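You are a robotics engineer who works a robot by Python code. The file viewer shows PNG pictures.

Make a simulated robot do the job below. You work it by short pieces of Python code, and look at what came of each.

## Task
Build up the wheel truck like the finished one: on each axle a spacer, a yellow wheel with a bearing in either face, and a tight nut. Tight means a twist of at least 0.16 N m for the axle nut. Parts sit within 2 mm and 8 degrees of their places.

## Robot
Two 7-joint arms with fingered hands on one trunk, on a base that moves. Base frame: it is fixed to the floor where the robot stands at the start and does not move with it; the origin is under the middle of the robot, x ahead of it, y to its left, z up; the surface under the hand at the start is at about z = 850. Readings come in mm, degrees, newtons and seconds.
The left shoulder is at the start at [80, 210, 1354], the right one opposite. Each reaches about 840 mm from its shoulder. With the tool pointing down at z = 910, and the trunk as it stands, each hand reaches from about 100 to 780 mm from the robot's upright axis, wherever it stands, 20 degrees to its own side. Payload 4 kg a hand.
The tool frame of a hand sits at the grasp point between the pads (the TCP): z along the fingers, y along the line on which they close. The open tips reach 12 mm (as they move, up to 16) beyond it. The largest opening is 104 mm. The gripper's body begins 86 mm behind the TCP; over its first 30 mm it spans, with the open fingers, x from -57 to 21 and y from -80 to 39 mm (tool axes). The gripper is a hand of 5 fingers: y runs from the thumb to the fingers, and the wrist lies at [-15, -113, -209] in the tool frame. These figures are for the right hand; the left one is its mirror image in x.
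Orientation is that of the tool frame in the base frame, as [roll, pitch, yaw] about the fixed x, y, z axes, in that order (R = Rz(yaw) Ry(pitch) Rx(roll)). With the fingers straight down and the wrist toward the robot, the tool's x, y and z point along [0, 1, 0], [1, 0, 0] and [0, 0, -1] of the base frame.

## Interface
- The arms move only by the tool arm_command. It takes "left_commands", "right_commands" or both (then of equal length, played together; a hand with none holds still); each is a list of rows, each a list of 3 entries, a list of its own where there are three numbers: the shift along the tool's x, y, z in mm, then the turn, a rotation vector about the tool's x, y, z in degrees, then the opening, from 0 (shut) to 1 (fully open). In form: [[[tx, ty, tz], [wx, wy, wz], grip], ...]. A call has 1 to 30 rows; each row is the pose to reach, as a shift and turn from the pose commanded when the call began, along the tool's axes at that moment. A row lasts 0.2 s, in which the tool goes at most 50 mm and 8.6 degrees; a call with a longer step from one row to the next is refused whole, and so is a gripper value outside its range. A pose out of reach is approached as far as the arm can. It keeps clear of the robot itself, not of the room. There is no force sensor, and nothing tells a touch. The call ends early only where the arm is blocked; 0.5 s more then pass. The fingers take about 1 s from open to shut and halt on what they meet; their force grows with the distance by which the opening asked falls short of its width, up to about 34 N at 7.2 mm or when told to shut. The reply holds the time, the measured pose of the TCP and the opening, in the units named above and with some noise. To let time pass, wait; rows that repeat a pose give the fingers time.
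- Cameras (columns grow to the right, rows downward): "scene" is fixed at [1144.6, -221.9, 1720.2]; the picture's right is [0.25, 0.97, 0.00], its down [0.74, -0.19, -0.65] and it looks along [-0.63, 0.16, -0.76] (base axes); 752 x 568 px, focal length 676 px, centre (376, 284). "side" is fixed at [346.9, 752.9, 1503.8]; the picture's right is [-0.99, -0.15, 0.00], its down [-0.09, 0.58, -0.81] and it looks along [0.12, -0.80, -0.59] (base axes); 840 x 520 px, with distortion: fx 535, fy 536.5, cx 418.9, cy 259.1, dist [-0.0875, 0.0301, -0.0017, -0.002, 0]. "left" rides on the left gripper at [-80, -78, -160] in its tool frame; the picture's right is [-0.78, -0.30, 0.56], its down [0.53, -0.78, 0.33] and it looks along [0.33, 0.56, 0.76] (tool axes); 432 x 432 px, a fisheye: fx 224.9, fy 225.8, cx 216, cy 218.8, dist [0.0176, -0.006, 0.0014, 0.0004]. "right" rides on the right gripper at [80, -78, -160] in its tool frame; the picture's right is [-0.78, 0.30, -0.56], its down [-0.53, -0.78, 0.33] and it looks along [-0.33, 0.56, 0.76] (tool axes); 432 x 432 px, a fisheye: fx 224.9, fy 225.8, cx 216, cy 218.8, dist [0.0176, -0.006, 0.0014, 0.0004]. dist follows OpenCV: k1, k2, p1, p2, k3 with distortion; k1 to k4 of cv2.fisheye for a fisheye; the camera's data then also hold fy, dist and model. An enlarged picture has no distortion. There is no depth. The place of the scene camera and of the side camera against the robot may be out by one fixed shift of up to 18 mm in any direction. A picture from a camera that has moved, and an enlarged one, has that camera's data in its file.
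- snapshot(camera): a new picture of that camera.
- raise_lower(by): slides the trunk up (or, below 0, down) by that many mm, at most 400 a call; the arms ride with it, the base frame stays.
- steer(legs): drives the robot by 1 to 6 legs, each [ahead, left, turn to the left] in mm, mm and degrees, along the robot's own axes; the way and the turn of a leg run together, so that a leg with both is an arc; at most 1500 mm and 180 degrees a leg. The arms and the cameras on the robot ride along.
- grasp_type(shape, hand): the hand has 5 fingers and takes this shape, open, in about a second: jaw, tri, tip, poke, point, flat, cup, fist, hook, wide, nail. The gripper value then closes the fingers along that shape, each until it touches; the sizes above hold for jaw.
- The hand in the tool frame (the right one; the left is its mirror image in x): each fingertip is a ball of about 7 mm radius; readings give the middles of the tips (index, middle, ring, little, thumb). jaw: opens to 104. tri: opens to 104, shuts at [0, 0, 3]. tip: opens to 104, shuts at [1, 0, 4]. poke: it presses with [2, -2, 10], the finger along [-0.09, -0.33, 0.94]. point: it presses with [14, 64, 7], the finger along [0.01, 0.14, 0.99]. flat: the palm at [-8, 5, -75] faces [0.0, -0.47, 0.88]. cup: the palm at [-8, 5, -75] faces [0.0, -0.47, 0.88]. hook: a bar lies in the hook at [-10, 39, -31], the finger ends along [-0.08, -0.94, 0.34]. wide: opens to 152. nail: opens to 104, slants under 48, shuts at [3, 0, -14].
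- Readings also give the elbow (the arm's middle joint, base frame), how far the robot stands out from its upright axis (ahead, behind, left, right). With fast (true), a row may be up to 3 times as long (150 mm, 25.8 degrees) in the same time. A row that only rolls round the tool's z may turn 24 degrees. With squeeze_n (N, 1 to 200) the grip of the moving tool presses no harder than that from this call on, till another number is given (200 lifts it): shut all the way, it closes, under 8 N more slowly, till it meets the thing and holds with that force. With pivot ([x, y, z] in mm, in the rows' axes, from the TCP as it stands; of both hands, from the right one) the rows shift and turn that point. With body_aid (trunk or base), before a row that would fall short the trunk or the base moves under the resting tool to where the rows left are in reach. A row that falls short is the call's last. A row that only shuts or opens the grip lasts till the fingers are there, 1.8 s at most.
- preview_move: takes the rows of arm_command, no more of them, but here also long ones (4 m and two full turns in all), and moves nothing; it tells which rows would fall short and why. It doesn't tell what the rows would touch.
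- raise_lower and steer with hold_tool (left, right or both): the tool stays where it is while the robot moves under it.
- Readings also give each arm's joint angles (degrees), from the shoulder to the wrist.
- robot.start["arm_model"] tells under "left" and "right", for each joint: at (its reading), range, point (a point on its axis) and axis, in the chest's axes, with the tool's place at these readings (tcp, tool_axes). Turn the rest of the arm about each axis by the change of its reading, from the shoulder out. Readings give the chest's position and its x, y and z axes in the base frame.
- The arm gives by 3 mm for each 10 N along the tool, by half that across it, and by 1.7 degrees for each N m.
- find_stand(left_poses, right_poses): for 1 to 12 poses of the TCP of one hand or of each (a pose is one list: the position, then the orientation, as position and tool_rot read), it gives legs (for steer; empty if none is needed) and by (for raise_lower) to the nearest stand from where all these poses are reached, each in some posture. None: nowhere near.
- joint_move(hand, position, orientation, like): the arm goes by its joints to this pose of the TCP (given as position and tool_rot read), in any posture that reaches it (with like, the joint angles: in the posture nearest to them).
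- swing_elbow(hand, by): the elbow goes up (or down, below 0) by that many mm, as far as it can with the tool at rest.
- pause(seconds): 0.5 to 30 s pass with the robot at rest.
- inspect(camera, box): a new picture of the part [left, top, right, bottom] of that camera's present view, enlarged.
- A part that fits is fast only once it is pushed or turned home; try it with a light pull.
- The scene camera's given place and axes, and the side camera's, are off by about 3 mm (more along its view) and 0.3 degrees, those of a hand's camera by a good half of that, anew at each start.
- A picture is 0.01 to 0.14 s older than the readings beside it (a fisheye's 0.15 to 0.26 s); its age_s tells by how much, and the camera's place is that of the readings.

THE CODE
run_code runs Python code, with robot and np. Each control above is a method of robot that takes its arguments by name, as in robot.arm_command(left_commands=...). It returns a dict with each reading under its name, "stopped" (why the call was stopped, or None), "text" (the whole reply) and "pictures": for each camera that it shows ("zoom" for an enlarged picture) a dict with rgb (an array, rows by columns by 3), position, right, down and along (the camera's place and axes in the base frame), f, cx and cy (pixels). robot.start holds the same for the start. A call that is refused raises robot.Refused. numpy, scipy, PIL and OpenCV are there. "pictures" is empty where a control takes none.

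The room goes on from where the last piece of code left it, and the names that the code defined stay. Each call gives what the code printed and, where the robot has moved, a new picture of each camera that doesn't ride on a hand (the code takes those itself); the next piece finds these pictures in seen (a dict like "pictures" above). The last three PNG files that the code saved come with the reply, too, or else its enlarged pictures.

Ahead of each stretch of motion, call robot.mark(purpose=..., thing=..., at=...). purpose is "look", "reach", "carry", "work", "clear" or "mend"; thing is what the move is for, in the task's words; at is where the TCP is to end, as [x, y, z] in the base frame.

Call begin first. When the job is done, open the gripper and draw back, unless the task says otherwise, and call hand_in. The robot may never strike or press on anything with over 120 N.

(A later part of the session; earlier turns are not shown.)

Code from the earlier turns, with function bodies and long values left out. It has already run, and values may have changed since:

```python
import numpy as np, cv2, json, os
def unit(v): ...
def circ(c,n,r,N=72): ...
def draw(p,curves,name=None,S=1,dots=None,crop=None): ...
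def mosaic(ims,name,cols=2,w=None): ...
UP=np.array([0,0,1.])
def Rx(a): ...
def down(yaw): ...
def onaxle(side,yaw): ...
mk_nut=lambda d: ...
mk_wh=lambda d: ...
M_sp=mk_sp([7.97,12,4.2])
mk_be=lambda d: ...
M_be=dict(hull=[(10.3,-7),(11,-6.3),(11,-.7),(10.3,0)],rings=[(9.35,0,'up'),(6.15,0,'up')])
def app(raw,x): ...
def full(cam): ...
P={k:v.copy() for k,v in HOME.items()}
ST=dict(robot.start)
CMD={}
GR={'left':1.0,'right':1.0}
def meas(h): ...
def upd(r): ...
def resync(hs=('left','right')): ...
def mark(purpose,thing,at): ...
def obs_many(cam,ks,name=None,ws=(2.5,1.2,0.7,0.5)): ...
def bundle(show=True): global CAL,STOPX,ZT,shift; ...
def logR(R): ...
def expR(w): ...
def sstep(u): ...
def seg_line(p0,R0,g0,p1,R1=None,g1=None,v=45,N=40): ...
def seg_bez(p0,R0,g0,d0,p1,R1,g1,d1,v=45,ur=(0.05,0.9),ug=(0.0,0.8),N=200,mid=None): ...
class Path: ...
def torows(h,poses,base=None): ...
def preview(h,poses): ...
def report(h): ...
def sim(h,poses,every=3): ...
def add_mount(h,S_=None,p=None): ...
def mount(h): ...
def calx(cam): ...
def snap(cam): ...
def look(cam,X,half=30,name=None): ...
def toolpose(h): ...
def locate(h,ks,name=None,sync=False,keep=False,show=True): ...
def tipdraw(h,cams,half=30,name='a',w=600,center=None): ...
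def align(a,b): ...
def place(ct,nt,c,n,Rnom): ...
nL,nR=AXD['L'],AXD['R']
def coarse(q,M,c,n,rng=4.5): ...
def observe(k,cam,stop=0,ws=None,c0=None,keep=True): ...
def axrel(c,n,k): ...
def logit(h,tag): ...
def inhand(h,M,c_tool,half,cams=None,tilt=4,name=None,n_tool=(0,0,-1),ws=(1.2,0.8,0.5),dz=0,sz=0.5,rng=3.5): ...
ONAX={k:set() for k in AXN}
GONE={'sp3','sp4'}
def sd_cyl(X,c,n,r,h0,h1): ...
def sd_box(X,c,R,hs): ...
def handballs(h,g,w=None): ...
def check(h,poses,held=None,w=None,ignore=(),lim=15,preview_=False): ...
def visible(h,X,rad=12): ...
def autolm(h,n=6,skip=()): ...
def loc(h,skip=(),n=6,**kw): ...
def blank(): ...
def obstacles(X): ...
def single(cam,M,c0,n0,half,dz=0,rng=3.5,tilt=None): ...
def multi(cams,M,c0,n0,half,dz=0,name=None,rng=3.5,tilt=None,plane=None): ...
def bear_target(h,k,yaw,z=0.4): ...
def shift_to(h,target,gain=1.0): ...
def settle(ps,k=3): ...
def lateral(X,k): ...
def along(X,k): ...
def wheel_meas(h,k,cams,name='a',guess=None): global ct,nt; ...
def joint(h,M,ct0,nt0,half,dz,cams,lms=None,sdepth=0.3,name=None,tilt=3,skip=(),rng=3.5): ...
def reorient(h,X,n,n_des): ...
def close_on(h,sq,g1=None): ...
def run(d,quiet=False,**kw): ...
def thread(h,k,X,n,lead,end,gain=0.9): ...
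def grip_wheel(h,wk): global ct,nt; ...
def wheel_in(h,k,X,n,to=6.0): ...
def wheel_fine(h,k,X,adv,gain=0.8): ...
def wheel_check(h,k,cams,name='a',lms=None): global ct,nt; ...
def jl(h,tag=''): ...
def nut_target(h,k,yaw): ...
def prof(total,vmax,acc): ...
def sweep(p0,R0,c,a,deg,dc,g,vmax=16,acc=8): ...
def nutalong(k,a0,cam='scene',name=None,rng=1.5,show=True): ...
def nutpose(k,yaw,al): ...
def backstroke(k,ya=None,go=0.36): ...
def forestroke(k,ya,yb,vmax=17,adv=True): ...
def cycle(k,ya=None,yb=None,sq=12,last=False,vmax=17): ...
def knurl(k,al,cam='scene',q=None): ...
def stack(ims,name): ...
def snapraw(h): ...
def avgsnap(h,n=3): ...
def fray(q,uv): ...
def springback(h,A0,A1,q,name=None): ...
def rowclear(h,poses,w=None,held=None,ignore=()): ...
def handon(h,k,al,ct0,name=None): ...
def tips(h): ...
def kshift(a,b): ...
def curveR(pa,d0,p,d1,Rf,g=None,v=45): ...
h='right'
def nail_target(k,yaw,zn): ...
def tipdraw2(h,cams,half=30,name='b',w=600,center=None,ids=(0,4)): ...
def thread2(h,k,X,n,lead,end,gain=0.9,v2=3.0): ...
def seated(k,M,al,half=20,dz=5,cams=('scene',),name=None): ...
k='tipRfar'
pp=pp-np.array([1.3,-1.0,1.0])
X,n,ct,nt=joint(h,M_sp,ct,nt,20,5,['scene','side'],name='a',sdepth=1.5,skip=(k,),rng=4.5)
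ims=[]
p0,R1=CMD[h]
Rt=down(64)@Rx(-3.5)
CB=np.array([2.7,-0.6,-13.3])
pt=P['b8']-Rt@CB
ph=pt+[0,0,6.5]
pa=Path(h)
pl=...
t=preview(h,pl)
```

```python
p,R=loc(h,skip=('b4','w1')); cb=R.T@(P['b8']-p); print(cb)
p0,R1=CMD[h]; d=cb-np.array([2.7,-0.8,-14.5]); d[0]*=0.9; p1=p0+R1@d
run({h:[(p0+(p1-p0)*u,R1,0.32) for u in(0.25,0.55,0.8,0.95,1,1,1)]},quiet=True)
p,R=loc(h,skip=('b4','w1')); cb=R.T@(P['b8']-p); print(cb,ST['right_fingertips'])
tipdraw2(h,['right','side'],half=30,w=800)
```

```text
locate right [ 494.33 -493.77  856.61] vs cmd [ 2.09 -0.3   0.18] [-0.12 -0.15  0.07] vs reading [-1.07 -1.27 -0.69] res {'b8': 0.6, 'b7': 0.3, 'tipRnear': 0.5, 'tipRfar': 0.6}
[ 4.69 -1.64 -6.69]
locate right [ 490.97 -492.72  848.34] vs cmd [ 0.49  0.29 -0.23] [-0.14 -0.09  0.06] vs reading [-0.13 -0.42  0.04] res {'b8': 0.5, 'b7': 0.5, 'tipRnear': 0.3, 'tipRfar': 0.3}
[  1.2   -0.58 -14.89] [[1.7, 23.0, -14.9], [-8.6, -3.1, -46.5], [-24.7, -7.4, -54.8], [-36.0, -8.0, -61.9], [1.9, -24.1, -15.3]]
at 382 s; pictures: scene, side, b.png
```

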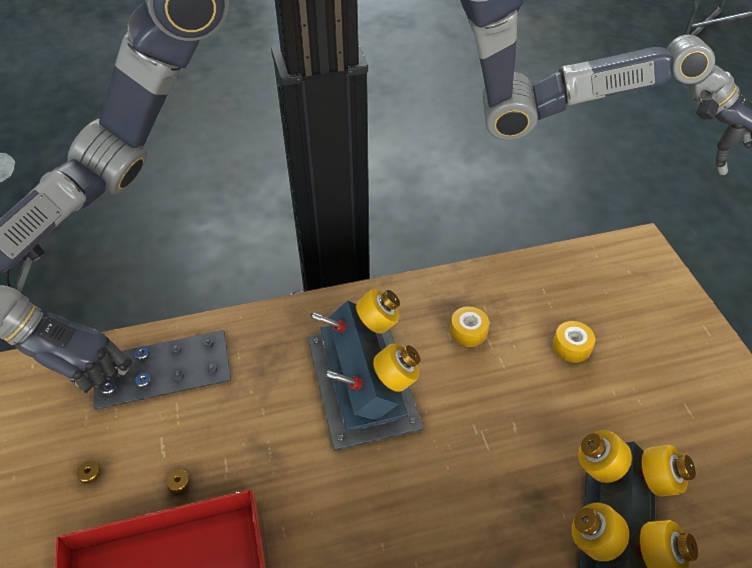

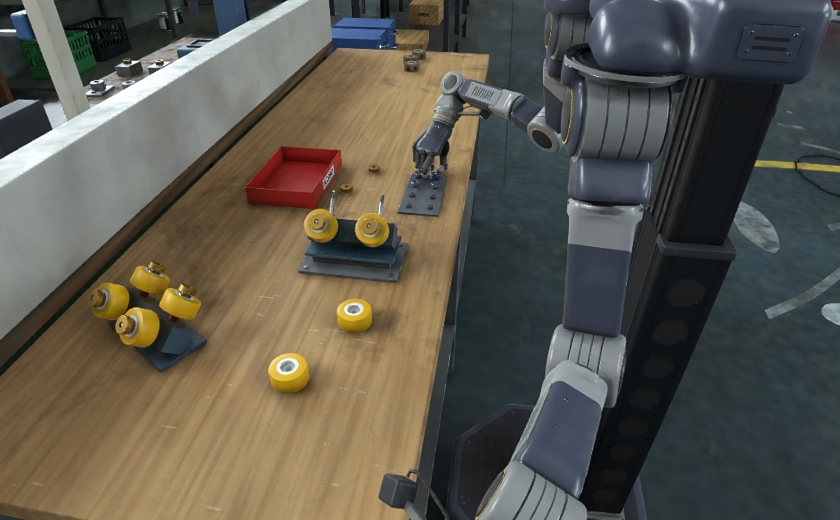

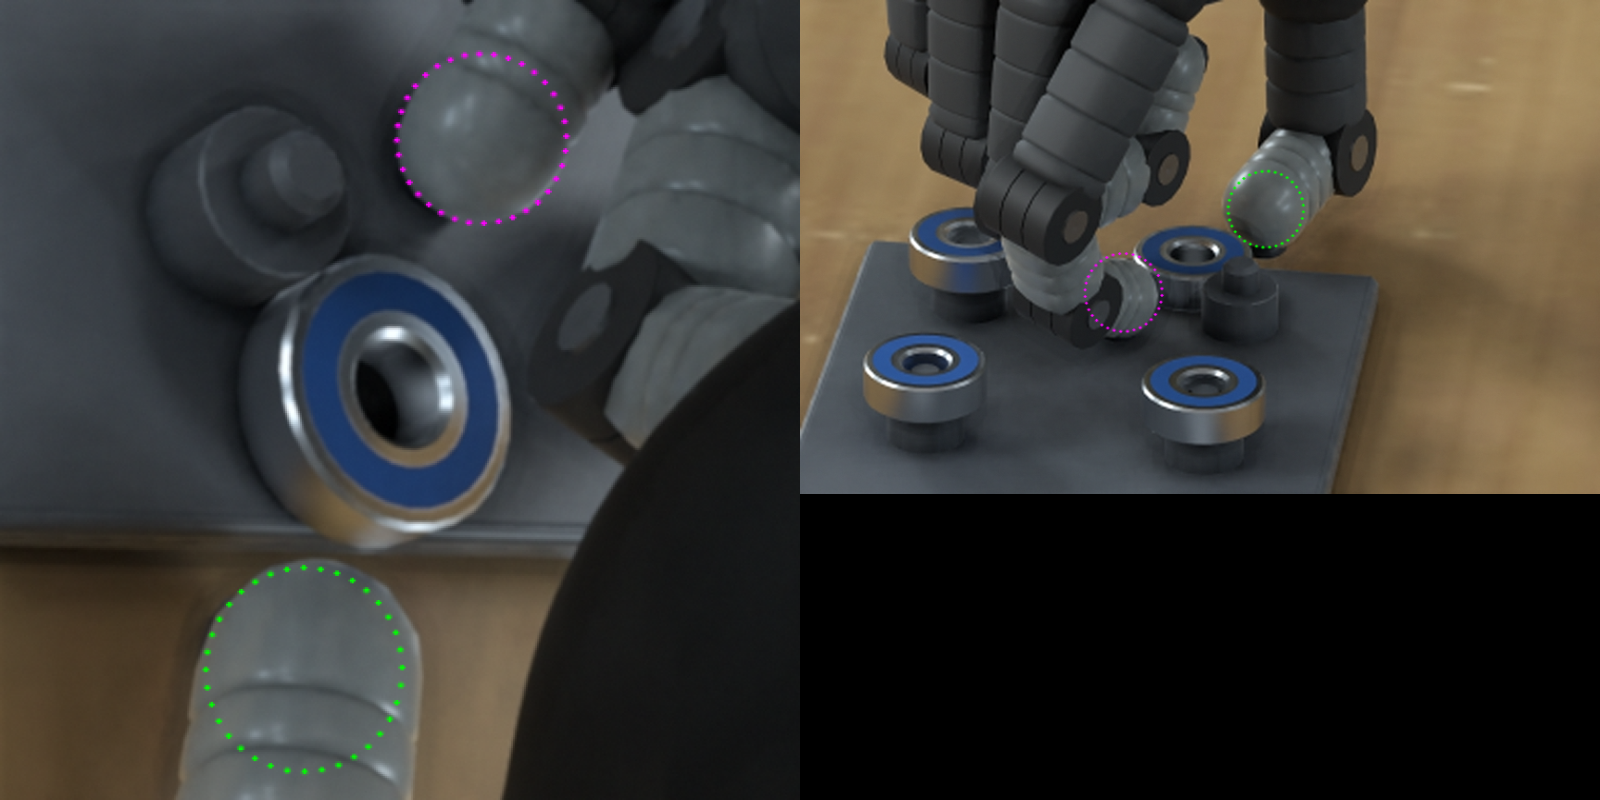

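```python
close_on(h,5); GONE.add('b8')
X,n,ct,nt=joint(h,M_be,cb,R.T@UP,22,3,['side'],name='a',sdepth=2,skip=('b4','w1'),tilt=8); print(X-P['b8'],n)
tipdraw2(h,['right','side'],half=26,w=800)
```

```text
opening 16.4 [[2.7, 15.4, -14.1], [-7.6, -3.8, -54.6], [2.6, -16.9, -14.4]]
joint [ 488.87 -493.63  863.26] sig [0.08 0.16 0.11] in tool [  1.65  -0.68 -14.55] [ 0.    0.07 -1.  ] tool-cmd [0.61 0.07 0.21] 
   lm {'b7': 0.5, 'tipRnear': 0.9, 'tipRfar': 1.2} part [0.4 0.  0.  0.5 0.4]
[-0.33 -0.08  0.09] [-0.    0.01  1.  ]
at 383 s; pictures: scene, side, a.png, b.png
```

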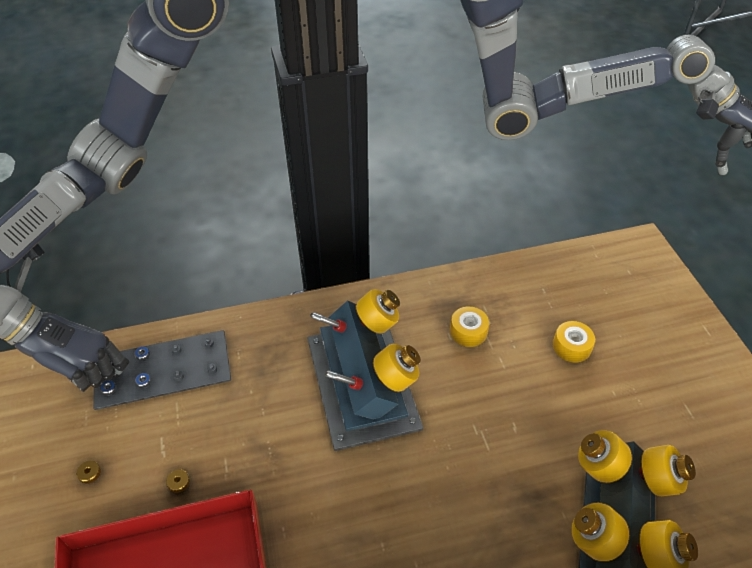

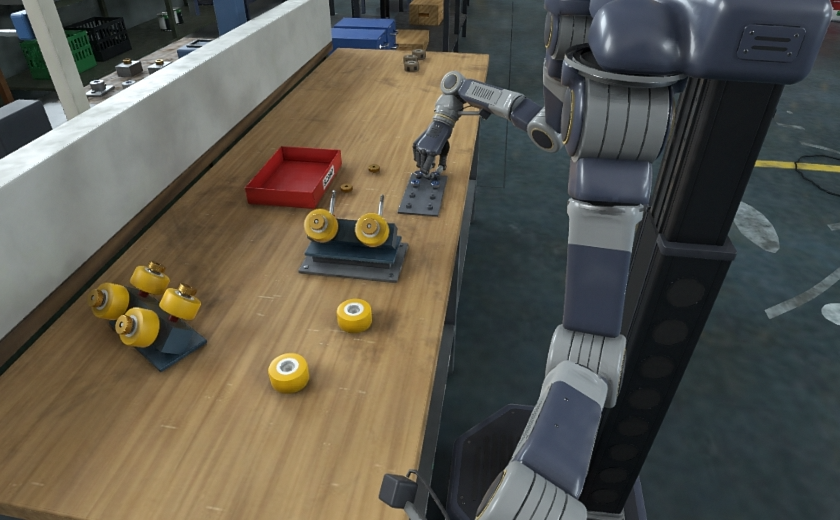

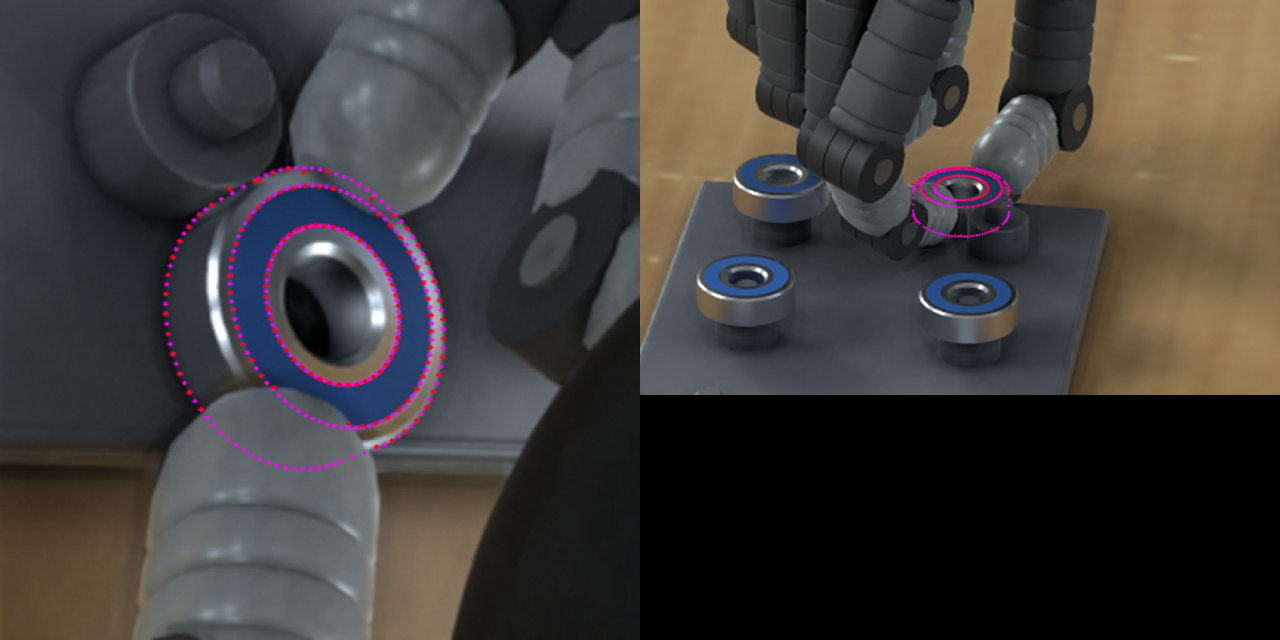

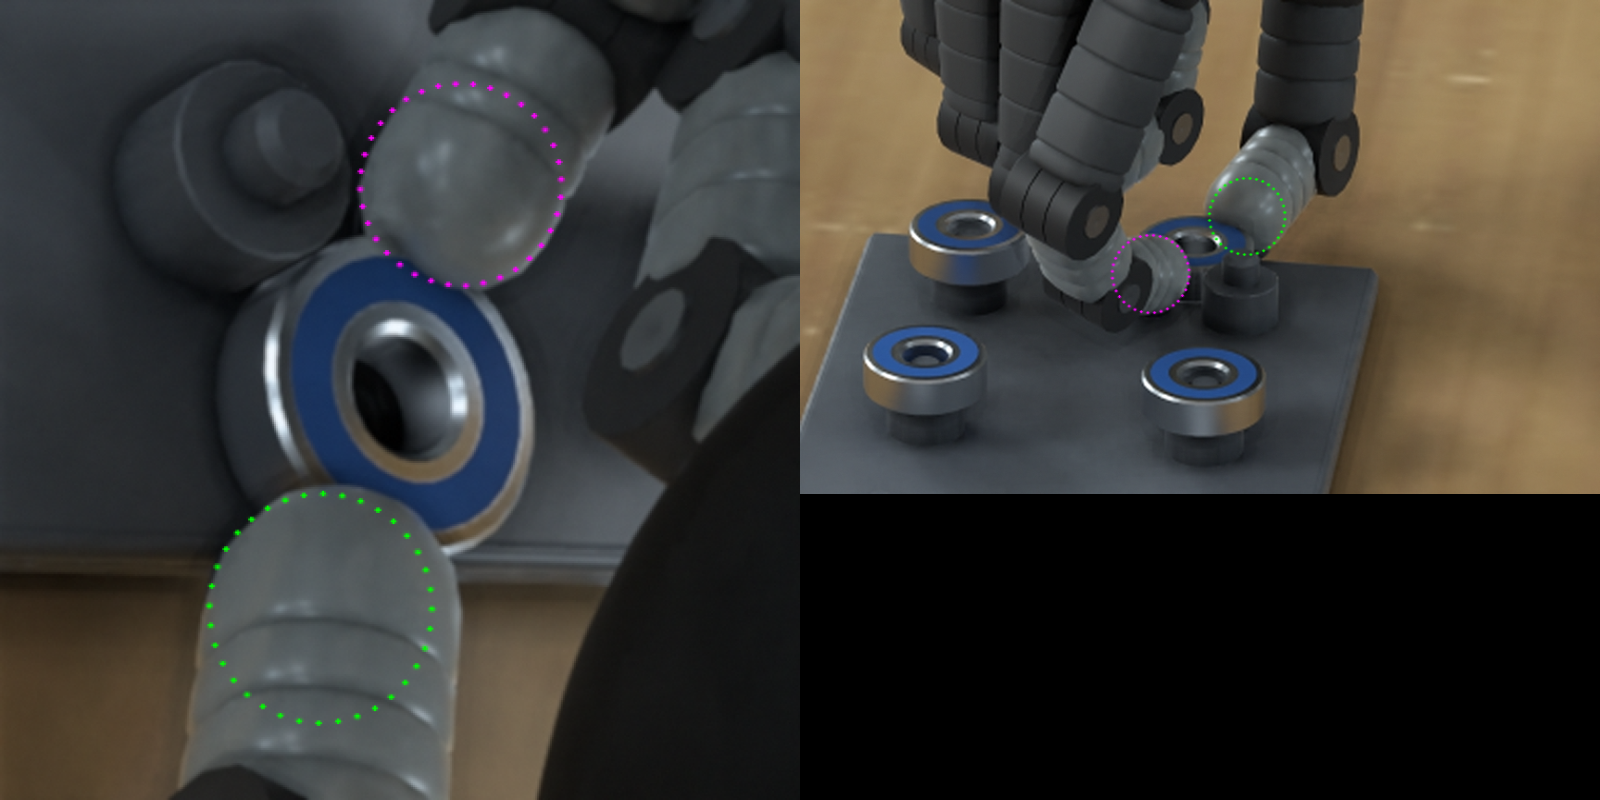

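```python
p0,R1=CMD[h]; mark('carry','bearing',P['tipRnear'])
run({h:settle([(p0+[0,0,z],R1,0.0) for z in(4,11,16)],3)},quiet=True)
ct0=ct.copy()
X,n,ct,nt=joint(h,M_be,ct,nt,22,3,['side'],name='a',sdepth=2,skip=('b4','w1'),tilt=10); print(X-P['b8'],n,ct-ct0,ST['right_opening'],ST['right_fingertips'])
mosaic([look(c,X-[0,0,3],24)['rgb'] for c in('right','side')],'b',cols=2,w=850)
```

```text
joint [ 489.38 -492.96  876.93] sig [0.08 0.16 0.11] in tool [  1.87  -0.59 -14.13] [ 0.01  0.11 -0.99] tool-cmd [ 1.26  0.55 -1.71] 
   lm {'b7': 0.2, 'tipRnear': 1.1, 'tipRfar': 0.8} part [0.3 0.  0.1 0.4 0.3]
[ 0.18  0.59 13.76] [0.01 0.04 1.  ] [0.22 0.09 0.42] 15.8 [[3.6, 15.3, -13.2], [-7.8, -2.8, -56.8], [-25.1, -5.5, -63.8], [-37.0, -6.6, -69.3], [2.6, -16.9, -14.4]]
at 385 s; pictures: scene, side, a.png, b.png
```

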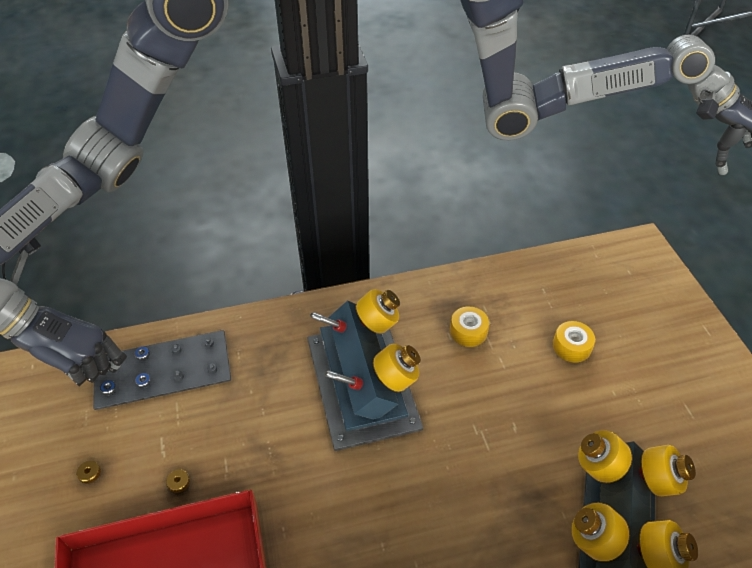

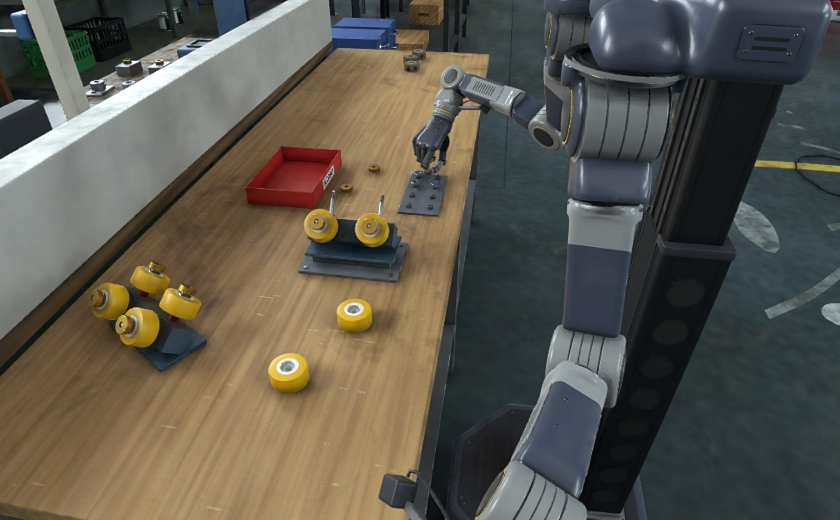

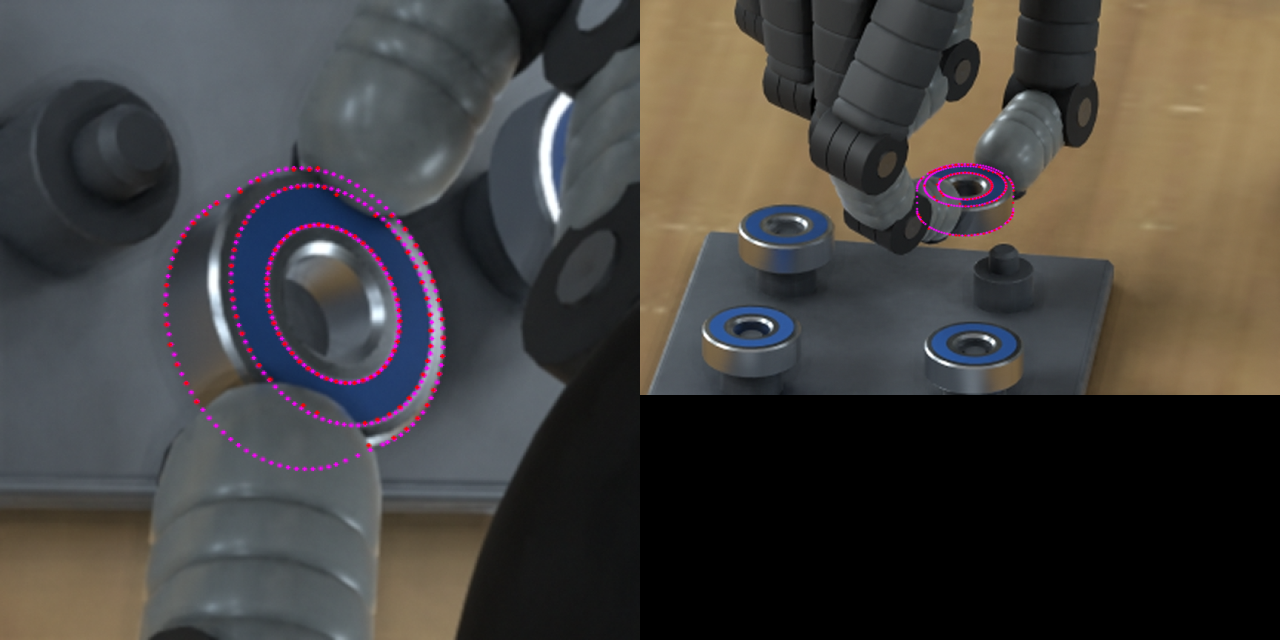

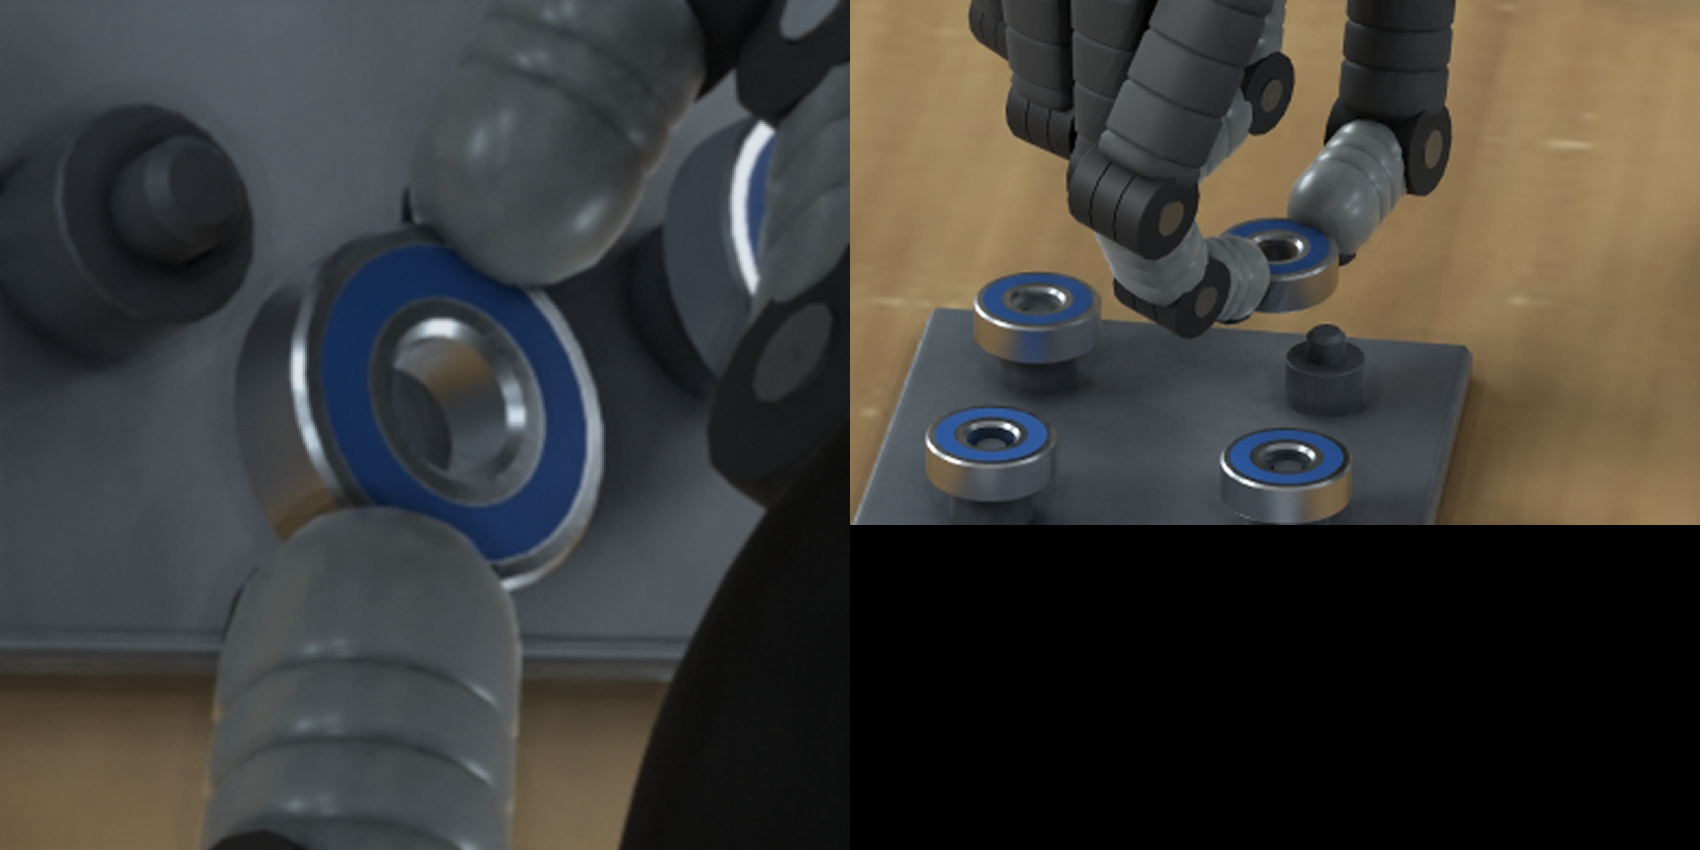

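```python
ct0=ct.copy(); nt0=nt.copy(); upd(robot.pause(seconds=2.5))
X,n,ct,nt=joint(h,M_be,ct,nt,22,3,['side'],name='a',sdepth=2,skip=('b4','w1'),tilt=10); print(X-P['b8'],n,ct-ct0,nt-nt0,ST['right_opening'],ST['right_fingertips'])
k='tipRnear'
pp,Rp=place(ct,nt,P[k]+nR*13,nR,onaxle('R',-25)); pp=pp-np.array([1.3,-0.7,1.3])
pl=Path(h).curve([0,0,90],pp+nR*12,Rp,nR*70,v=35,ur=(0.1,0.95)).line(pp,v=8).rows(acc=6)
check(h,pl,held=(ct,nt,11,7),w=17,ignore=('table',k),lim=40); print(preview(h,pl)[:300].split('\n')[0]); rowclear(h,pl,w=17,held=(ct,nt,11,7))
```

```text
joint [ 489.36 -493.    876.76] sig [0.08 0.16 0.11] in tool [  1.81  -0.54 -14.02] [ 0.01  0.11 -0.99] tool-cmd [ 1.17  0.49 -1.77] 
   lm {'b7': 0.4, 'tipRnear': 1.0, 'tipRfar': 0.7} part [0.4 0.  0.1 0.5 0.4]
[ 0.17  0.55 13.59] [0.01 0.05 1.  ] [-0.06  0.05  0.12] [0. 0. 0.] 15.8 [[3.6, 15.3, -13.2], [-7.8, -2.8, -56.8], [-25.1, -5.5, -63.8], [-37.0, -6.6, -69.3], [2.6, -16.9, -14.4]]
right 21 rows; ik err 0.0 joint use 0.87 end q [ 52.  -6. -43. 121.  21. -80.  33.] elbow [ 168. -228.  988.] | near (mm,row,ball): {'b3': (27.2, 0, 4), 'b4': (3.1, 0, 2), 'b7': (20.3, 0, 3)}
every row is in reach
b4 3 | b4 8 | b4 20 | b4 34 | b3 44 | b7 55 | b7 66 | b7 80 | b3 97 | table 112 | table 117 | tipRnear 105 | tipRnear 84 | tipRnear 65 | tipRnear 49 | tipRnear 36 | tipRnear 22 | tipRnear 12 | tipRnear 3 | tipRnear 1 | tipRnear 1
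at 387 s; pictures: scene, side, a.png
```

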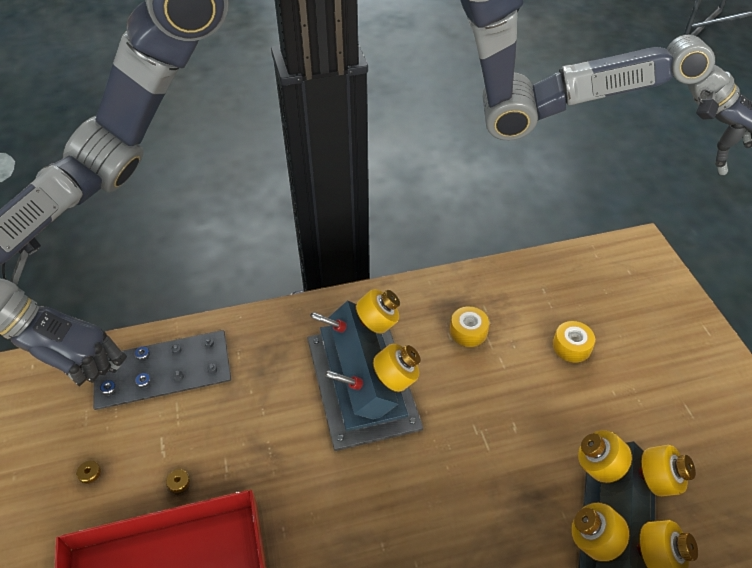

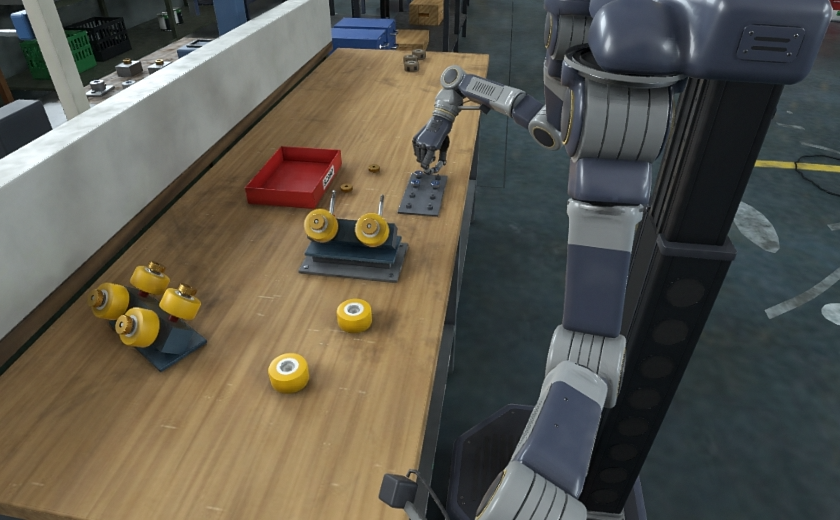

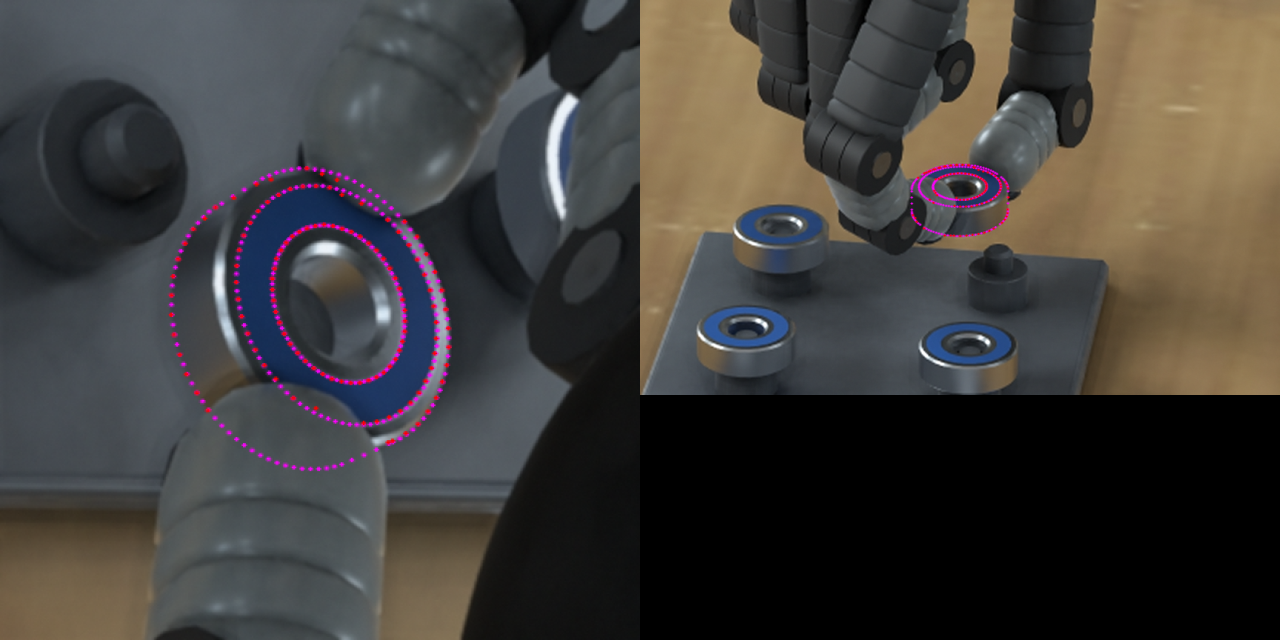

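```python
pp,Rp=place(ct,nt,P[k]+nR*13,nR,onaxle('R',-32)); pp=pp-np.array([1.3,-0.7,1.3])
pl=Path(h).curve([0,0,90],pp+nR*12,Rp,nR*70,v=32,ur=(0.1,0.95)).line(pp,v=8).rows(acc=5,wmax=7.0)
mark('carry','bearing',pp); run({h:settle(pl)},quiet=True)
print(ST['right_opening'])
X,n,ct,nt=joint(h,M_be,ct,nt,22,3,['scene','side'],name='a',sdepth=1.5,skip=(k,),rng=4.5,tilt=8); axrel(X,n,k)
```

```text
15.4
joint [ 552.97 -179.55  979.43] sig [0.12 0.08 0.15] in tool [  2.    -0.76 -12.6 ] [ 0.03  0.17 -0.99] tool-cmd [ 0.73  0.43 -0.24] 
   lm {'tipRfar': 0.9, 'w1': 0.2, 'n3': 0.2, 'n4': 0.2} part [  0.5   0.    0.6  -0.4 -13.1 -34.6   1.3]
rel to tipRnear along 9.69 x -0.51 cross -0.06 tilt x 3.6 cross -0.6
at 393 s; pictures: scene, side, a.png
```

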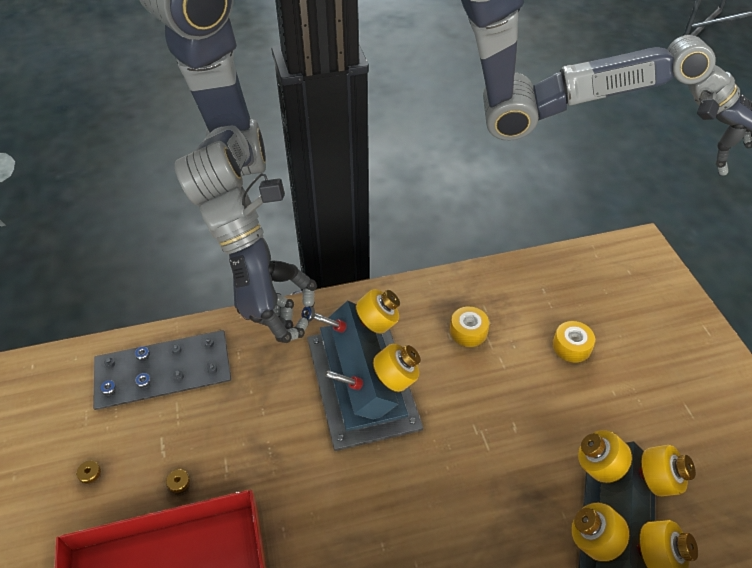

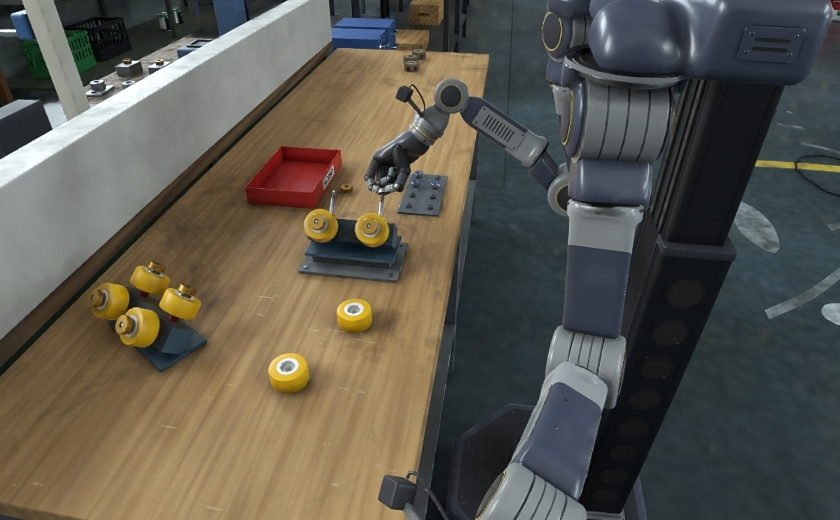

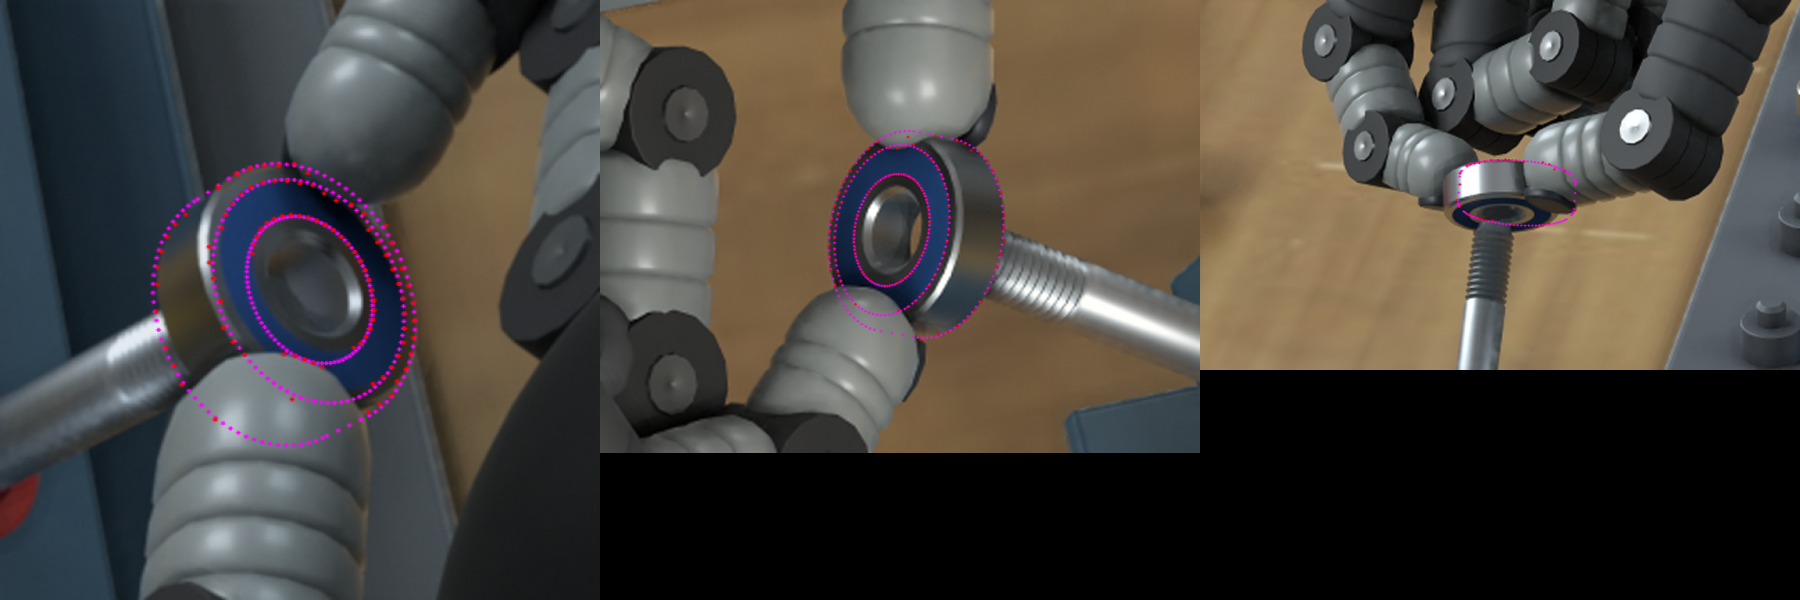

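```python
X,n,ct,nt=joint(h,M_be,ct,nt,22,3,['scene'],name='a',sdepth=2.5,skip=(k,),rng=2,tilt=8); axrel(X,n,k)
t=single('side',M_be,X-n*7,-n,22,3,1.5,8); q,c_,n_,im=t; d=unit(c_-q['position']); e=(c_-(X-n*7)); print('side miss',e-d*(e@d),'n',-n_,n)
mosaic([im],'b',cols=1,w=800)
```

```text
joint [ 553.62 -179.72  978.61] sig [0.09 0.07 0.15] in tool [  1.65   0.15 -12.15] [ 0.04  0.27 -0.96] tool-cmd [ 0.75  0.57 -0.23] 
   lm {'tipRfar': 0.1, 'w1': 0.1, 'n3': 0.3, 'n4': 0.4} part [-0.   0.   0.4 -0.1  0. ]
rel to tipRnear along 9.23 x 0.15 cross -0.76 tilt x 8.7 cross -3.5
side miss [-0.09  0.09 -0.2 ] n [ 0.15 -0.74  0.65] [ 0.15 -0.74  0.65]
at 393 s; pictures: a.png, b.png
```

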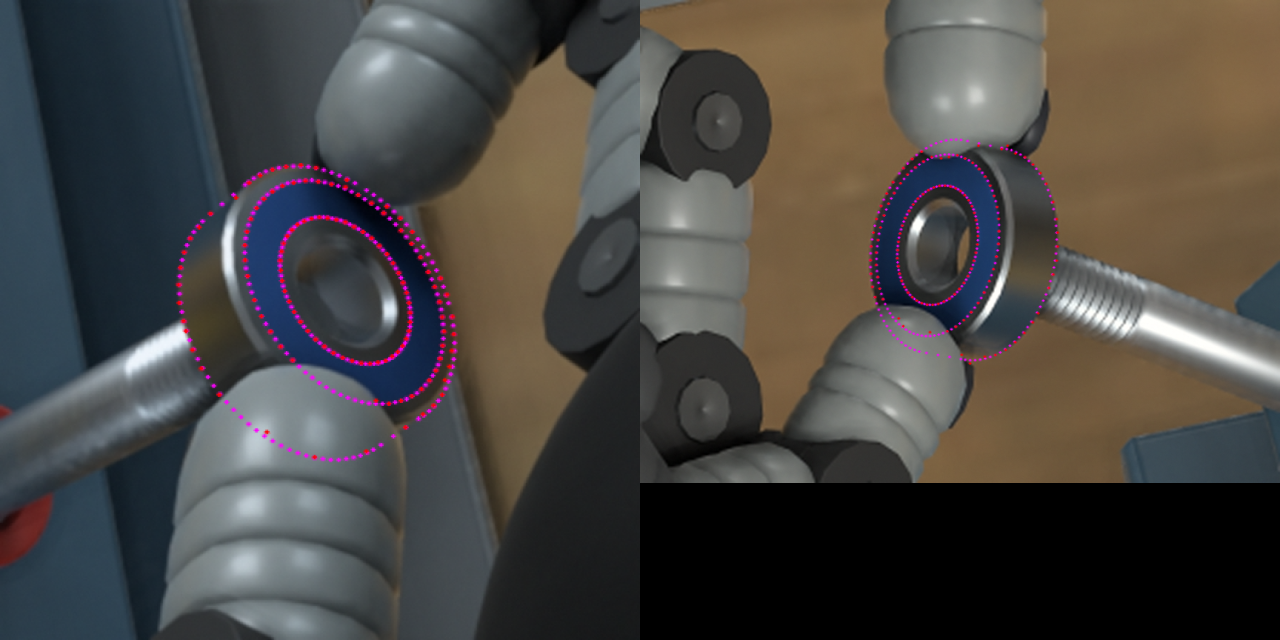

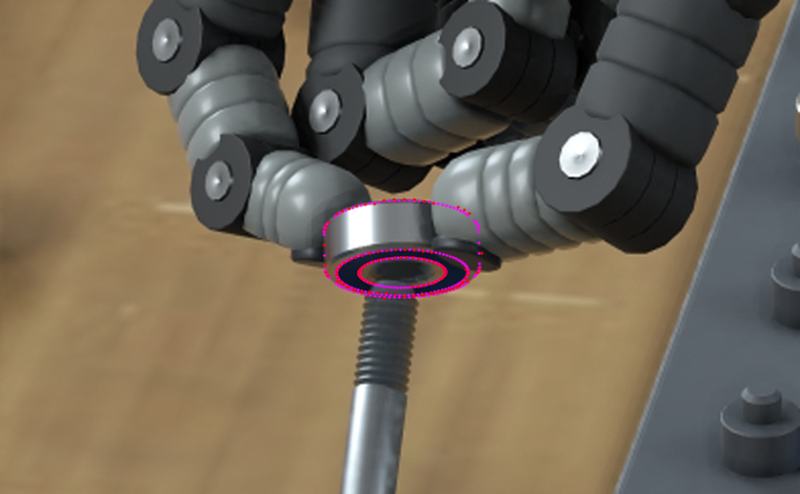

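```python
p,R=toolpose(h); p0,R0=CMD[h]; B=X-n*7; w=logR(align(n,nR)); lat=lateral(B,k); rows=[]
for u,s,l in((0.1,1.0,0.6),(0.3,2.6,0.95),(0.55,4.2,1),(0.8,5.6,1),(1,7.2,1),(1,9.5,1),(1,13,1),(1,17,1),(1,19,1)):
    D=expR(w*u); rows.append((p0+(D@(p-B)-(p-B))-lat*l*0.95-nR*s,D@R0,0.0))
mark('carry','bearing',rows[-1][0]); run({h:settle(rows,2)},quiet=True)
print(ST['right_opening'])
mosaic([look(c,P[k]-nR*14,32)['rgb'] for c in('right','scene','side')],'a',cols=3,w=620)
```

```text
15.3
at 396 s; pictures: scene, side, a.png
```

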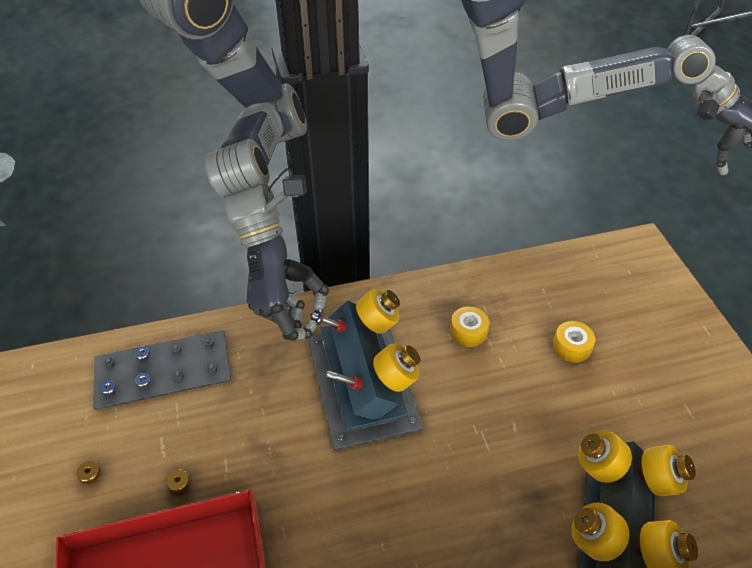

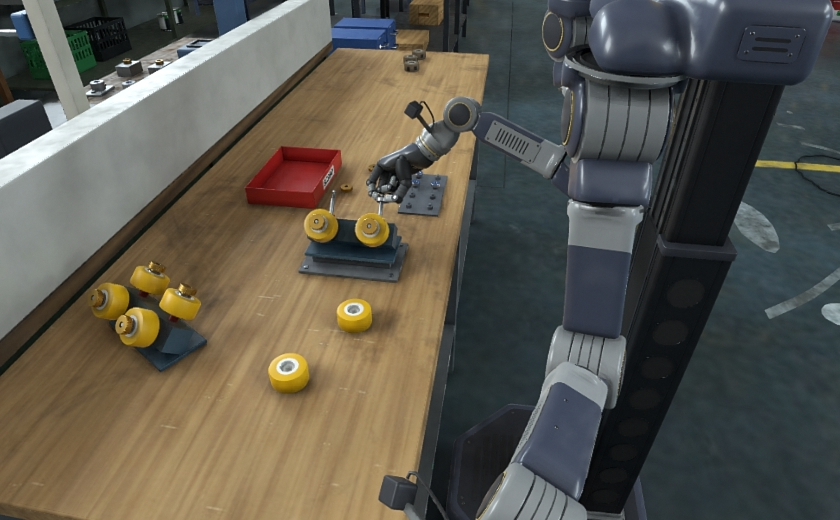

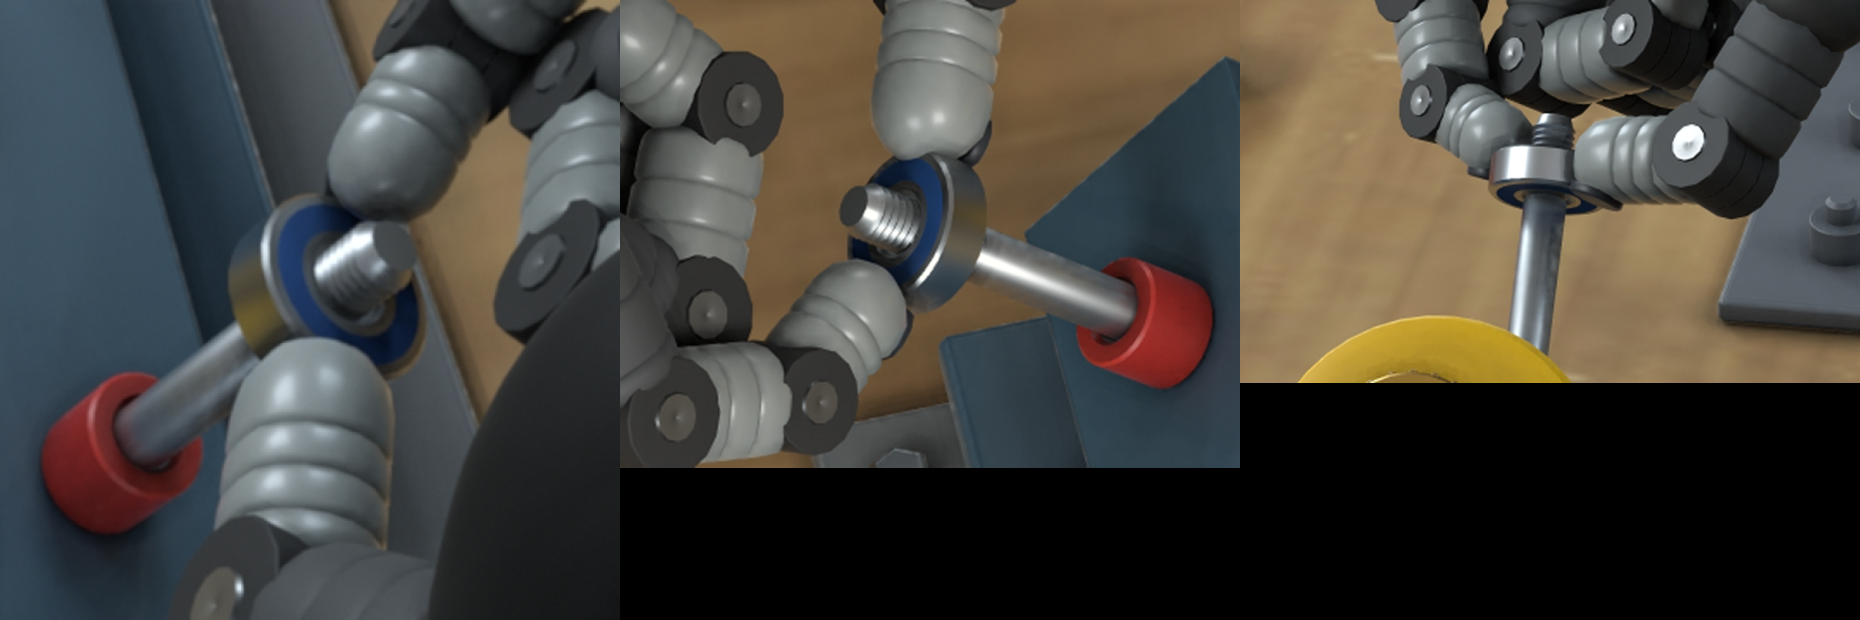

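```python
p0,R1=CMD[h]; pt,Rt=bear_target(h,'b4',-5); pm=pt+[0,10,55]
pa=Path(h); pa.pts=[(p0,R1,0.31,45)]
pl=pa.by(nR*26,v=20).curve(nR*70,pm,Rt,[0,25,60],g=0.6,v=45,ur=(0.05,0.95)).rows(acc=9)
check(h,pl,ignore=(k,),lim=40); t=preview(h,pl); print(t[:200].split('\n')[0])
if t.startswith('every'):
    mark('clear','bearing',p0+nR*30); run({h:[(p0,R1,0.31)]},quiet=True); ONAX[k].add('b_in')
    mark('reach','bearing',pt); run({h:pl},quiet=True)
    r=upd(robot.grasp_type(shape='tri',hand=h)); GR[h]=1.0; print(r['right_fingertips'])
    loc(h,name='a',keep=True)
    seated(k,M_be,-41.9,22,3,name='b')
```

```text
right 12 rows; ik err 0.0 joint use 0.81 end q [ 66.  12. -22. 105.  26. -85. -33.] elbow [ 219. -299.  987.] | near (mm,row,ball): {'block': (26.6, 0, 0), 'tipLnear_wheel': (30.8, 0, 0)}
every row is in reach
[[9.1, 57.3, 3.4], [-8.3, 52.5, 1.8], [-24.9, -6.8, -55.8], [-34.9, -7.7, -62.7], [1.7, -57.1, 1.4]]
locate right [ 528.26 -469.37  926.27] vs cmd [ 0.57 -0.58 -0.26] [-0.25  0.15 -0.18] vs reading [-0.04 -0.17  0.67] res {'b7': 0.1, 'b3': 0.1, 'b4': 0.4, 'n3': 0.5}
multi [ 553.43 -143.3   942.73] miss {'scene': 0.0} n 
rel to tipRnear along -41.90 x -0.04 cross -0.37 tilt x 0.0 cross 0.0
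at 402 s; pictures: scene, side, a.png, b.png
```

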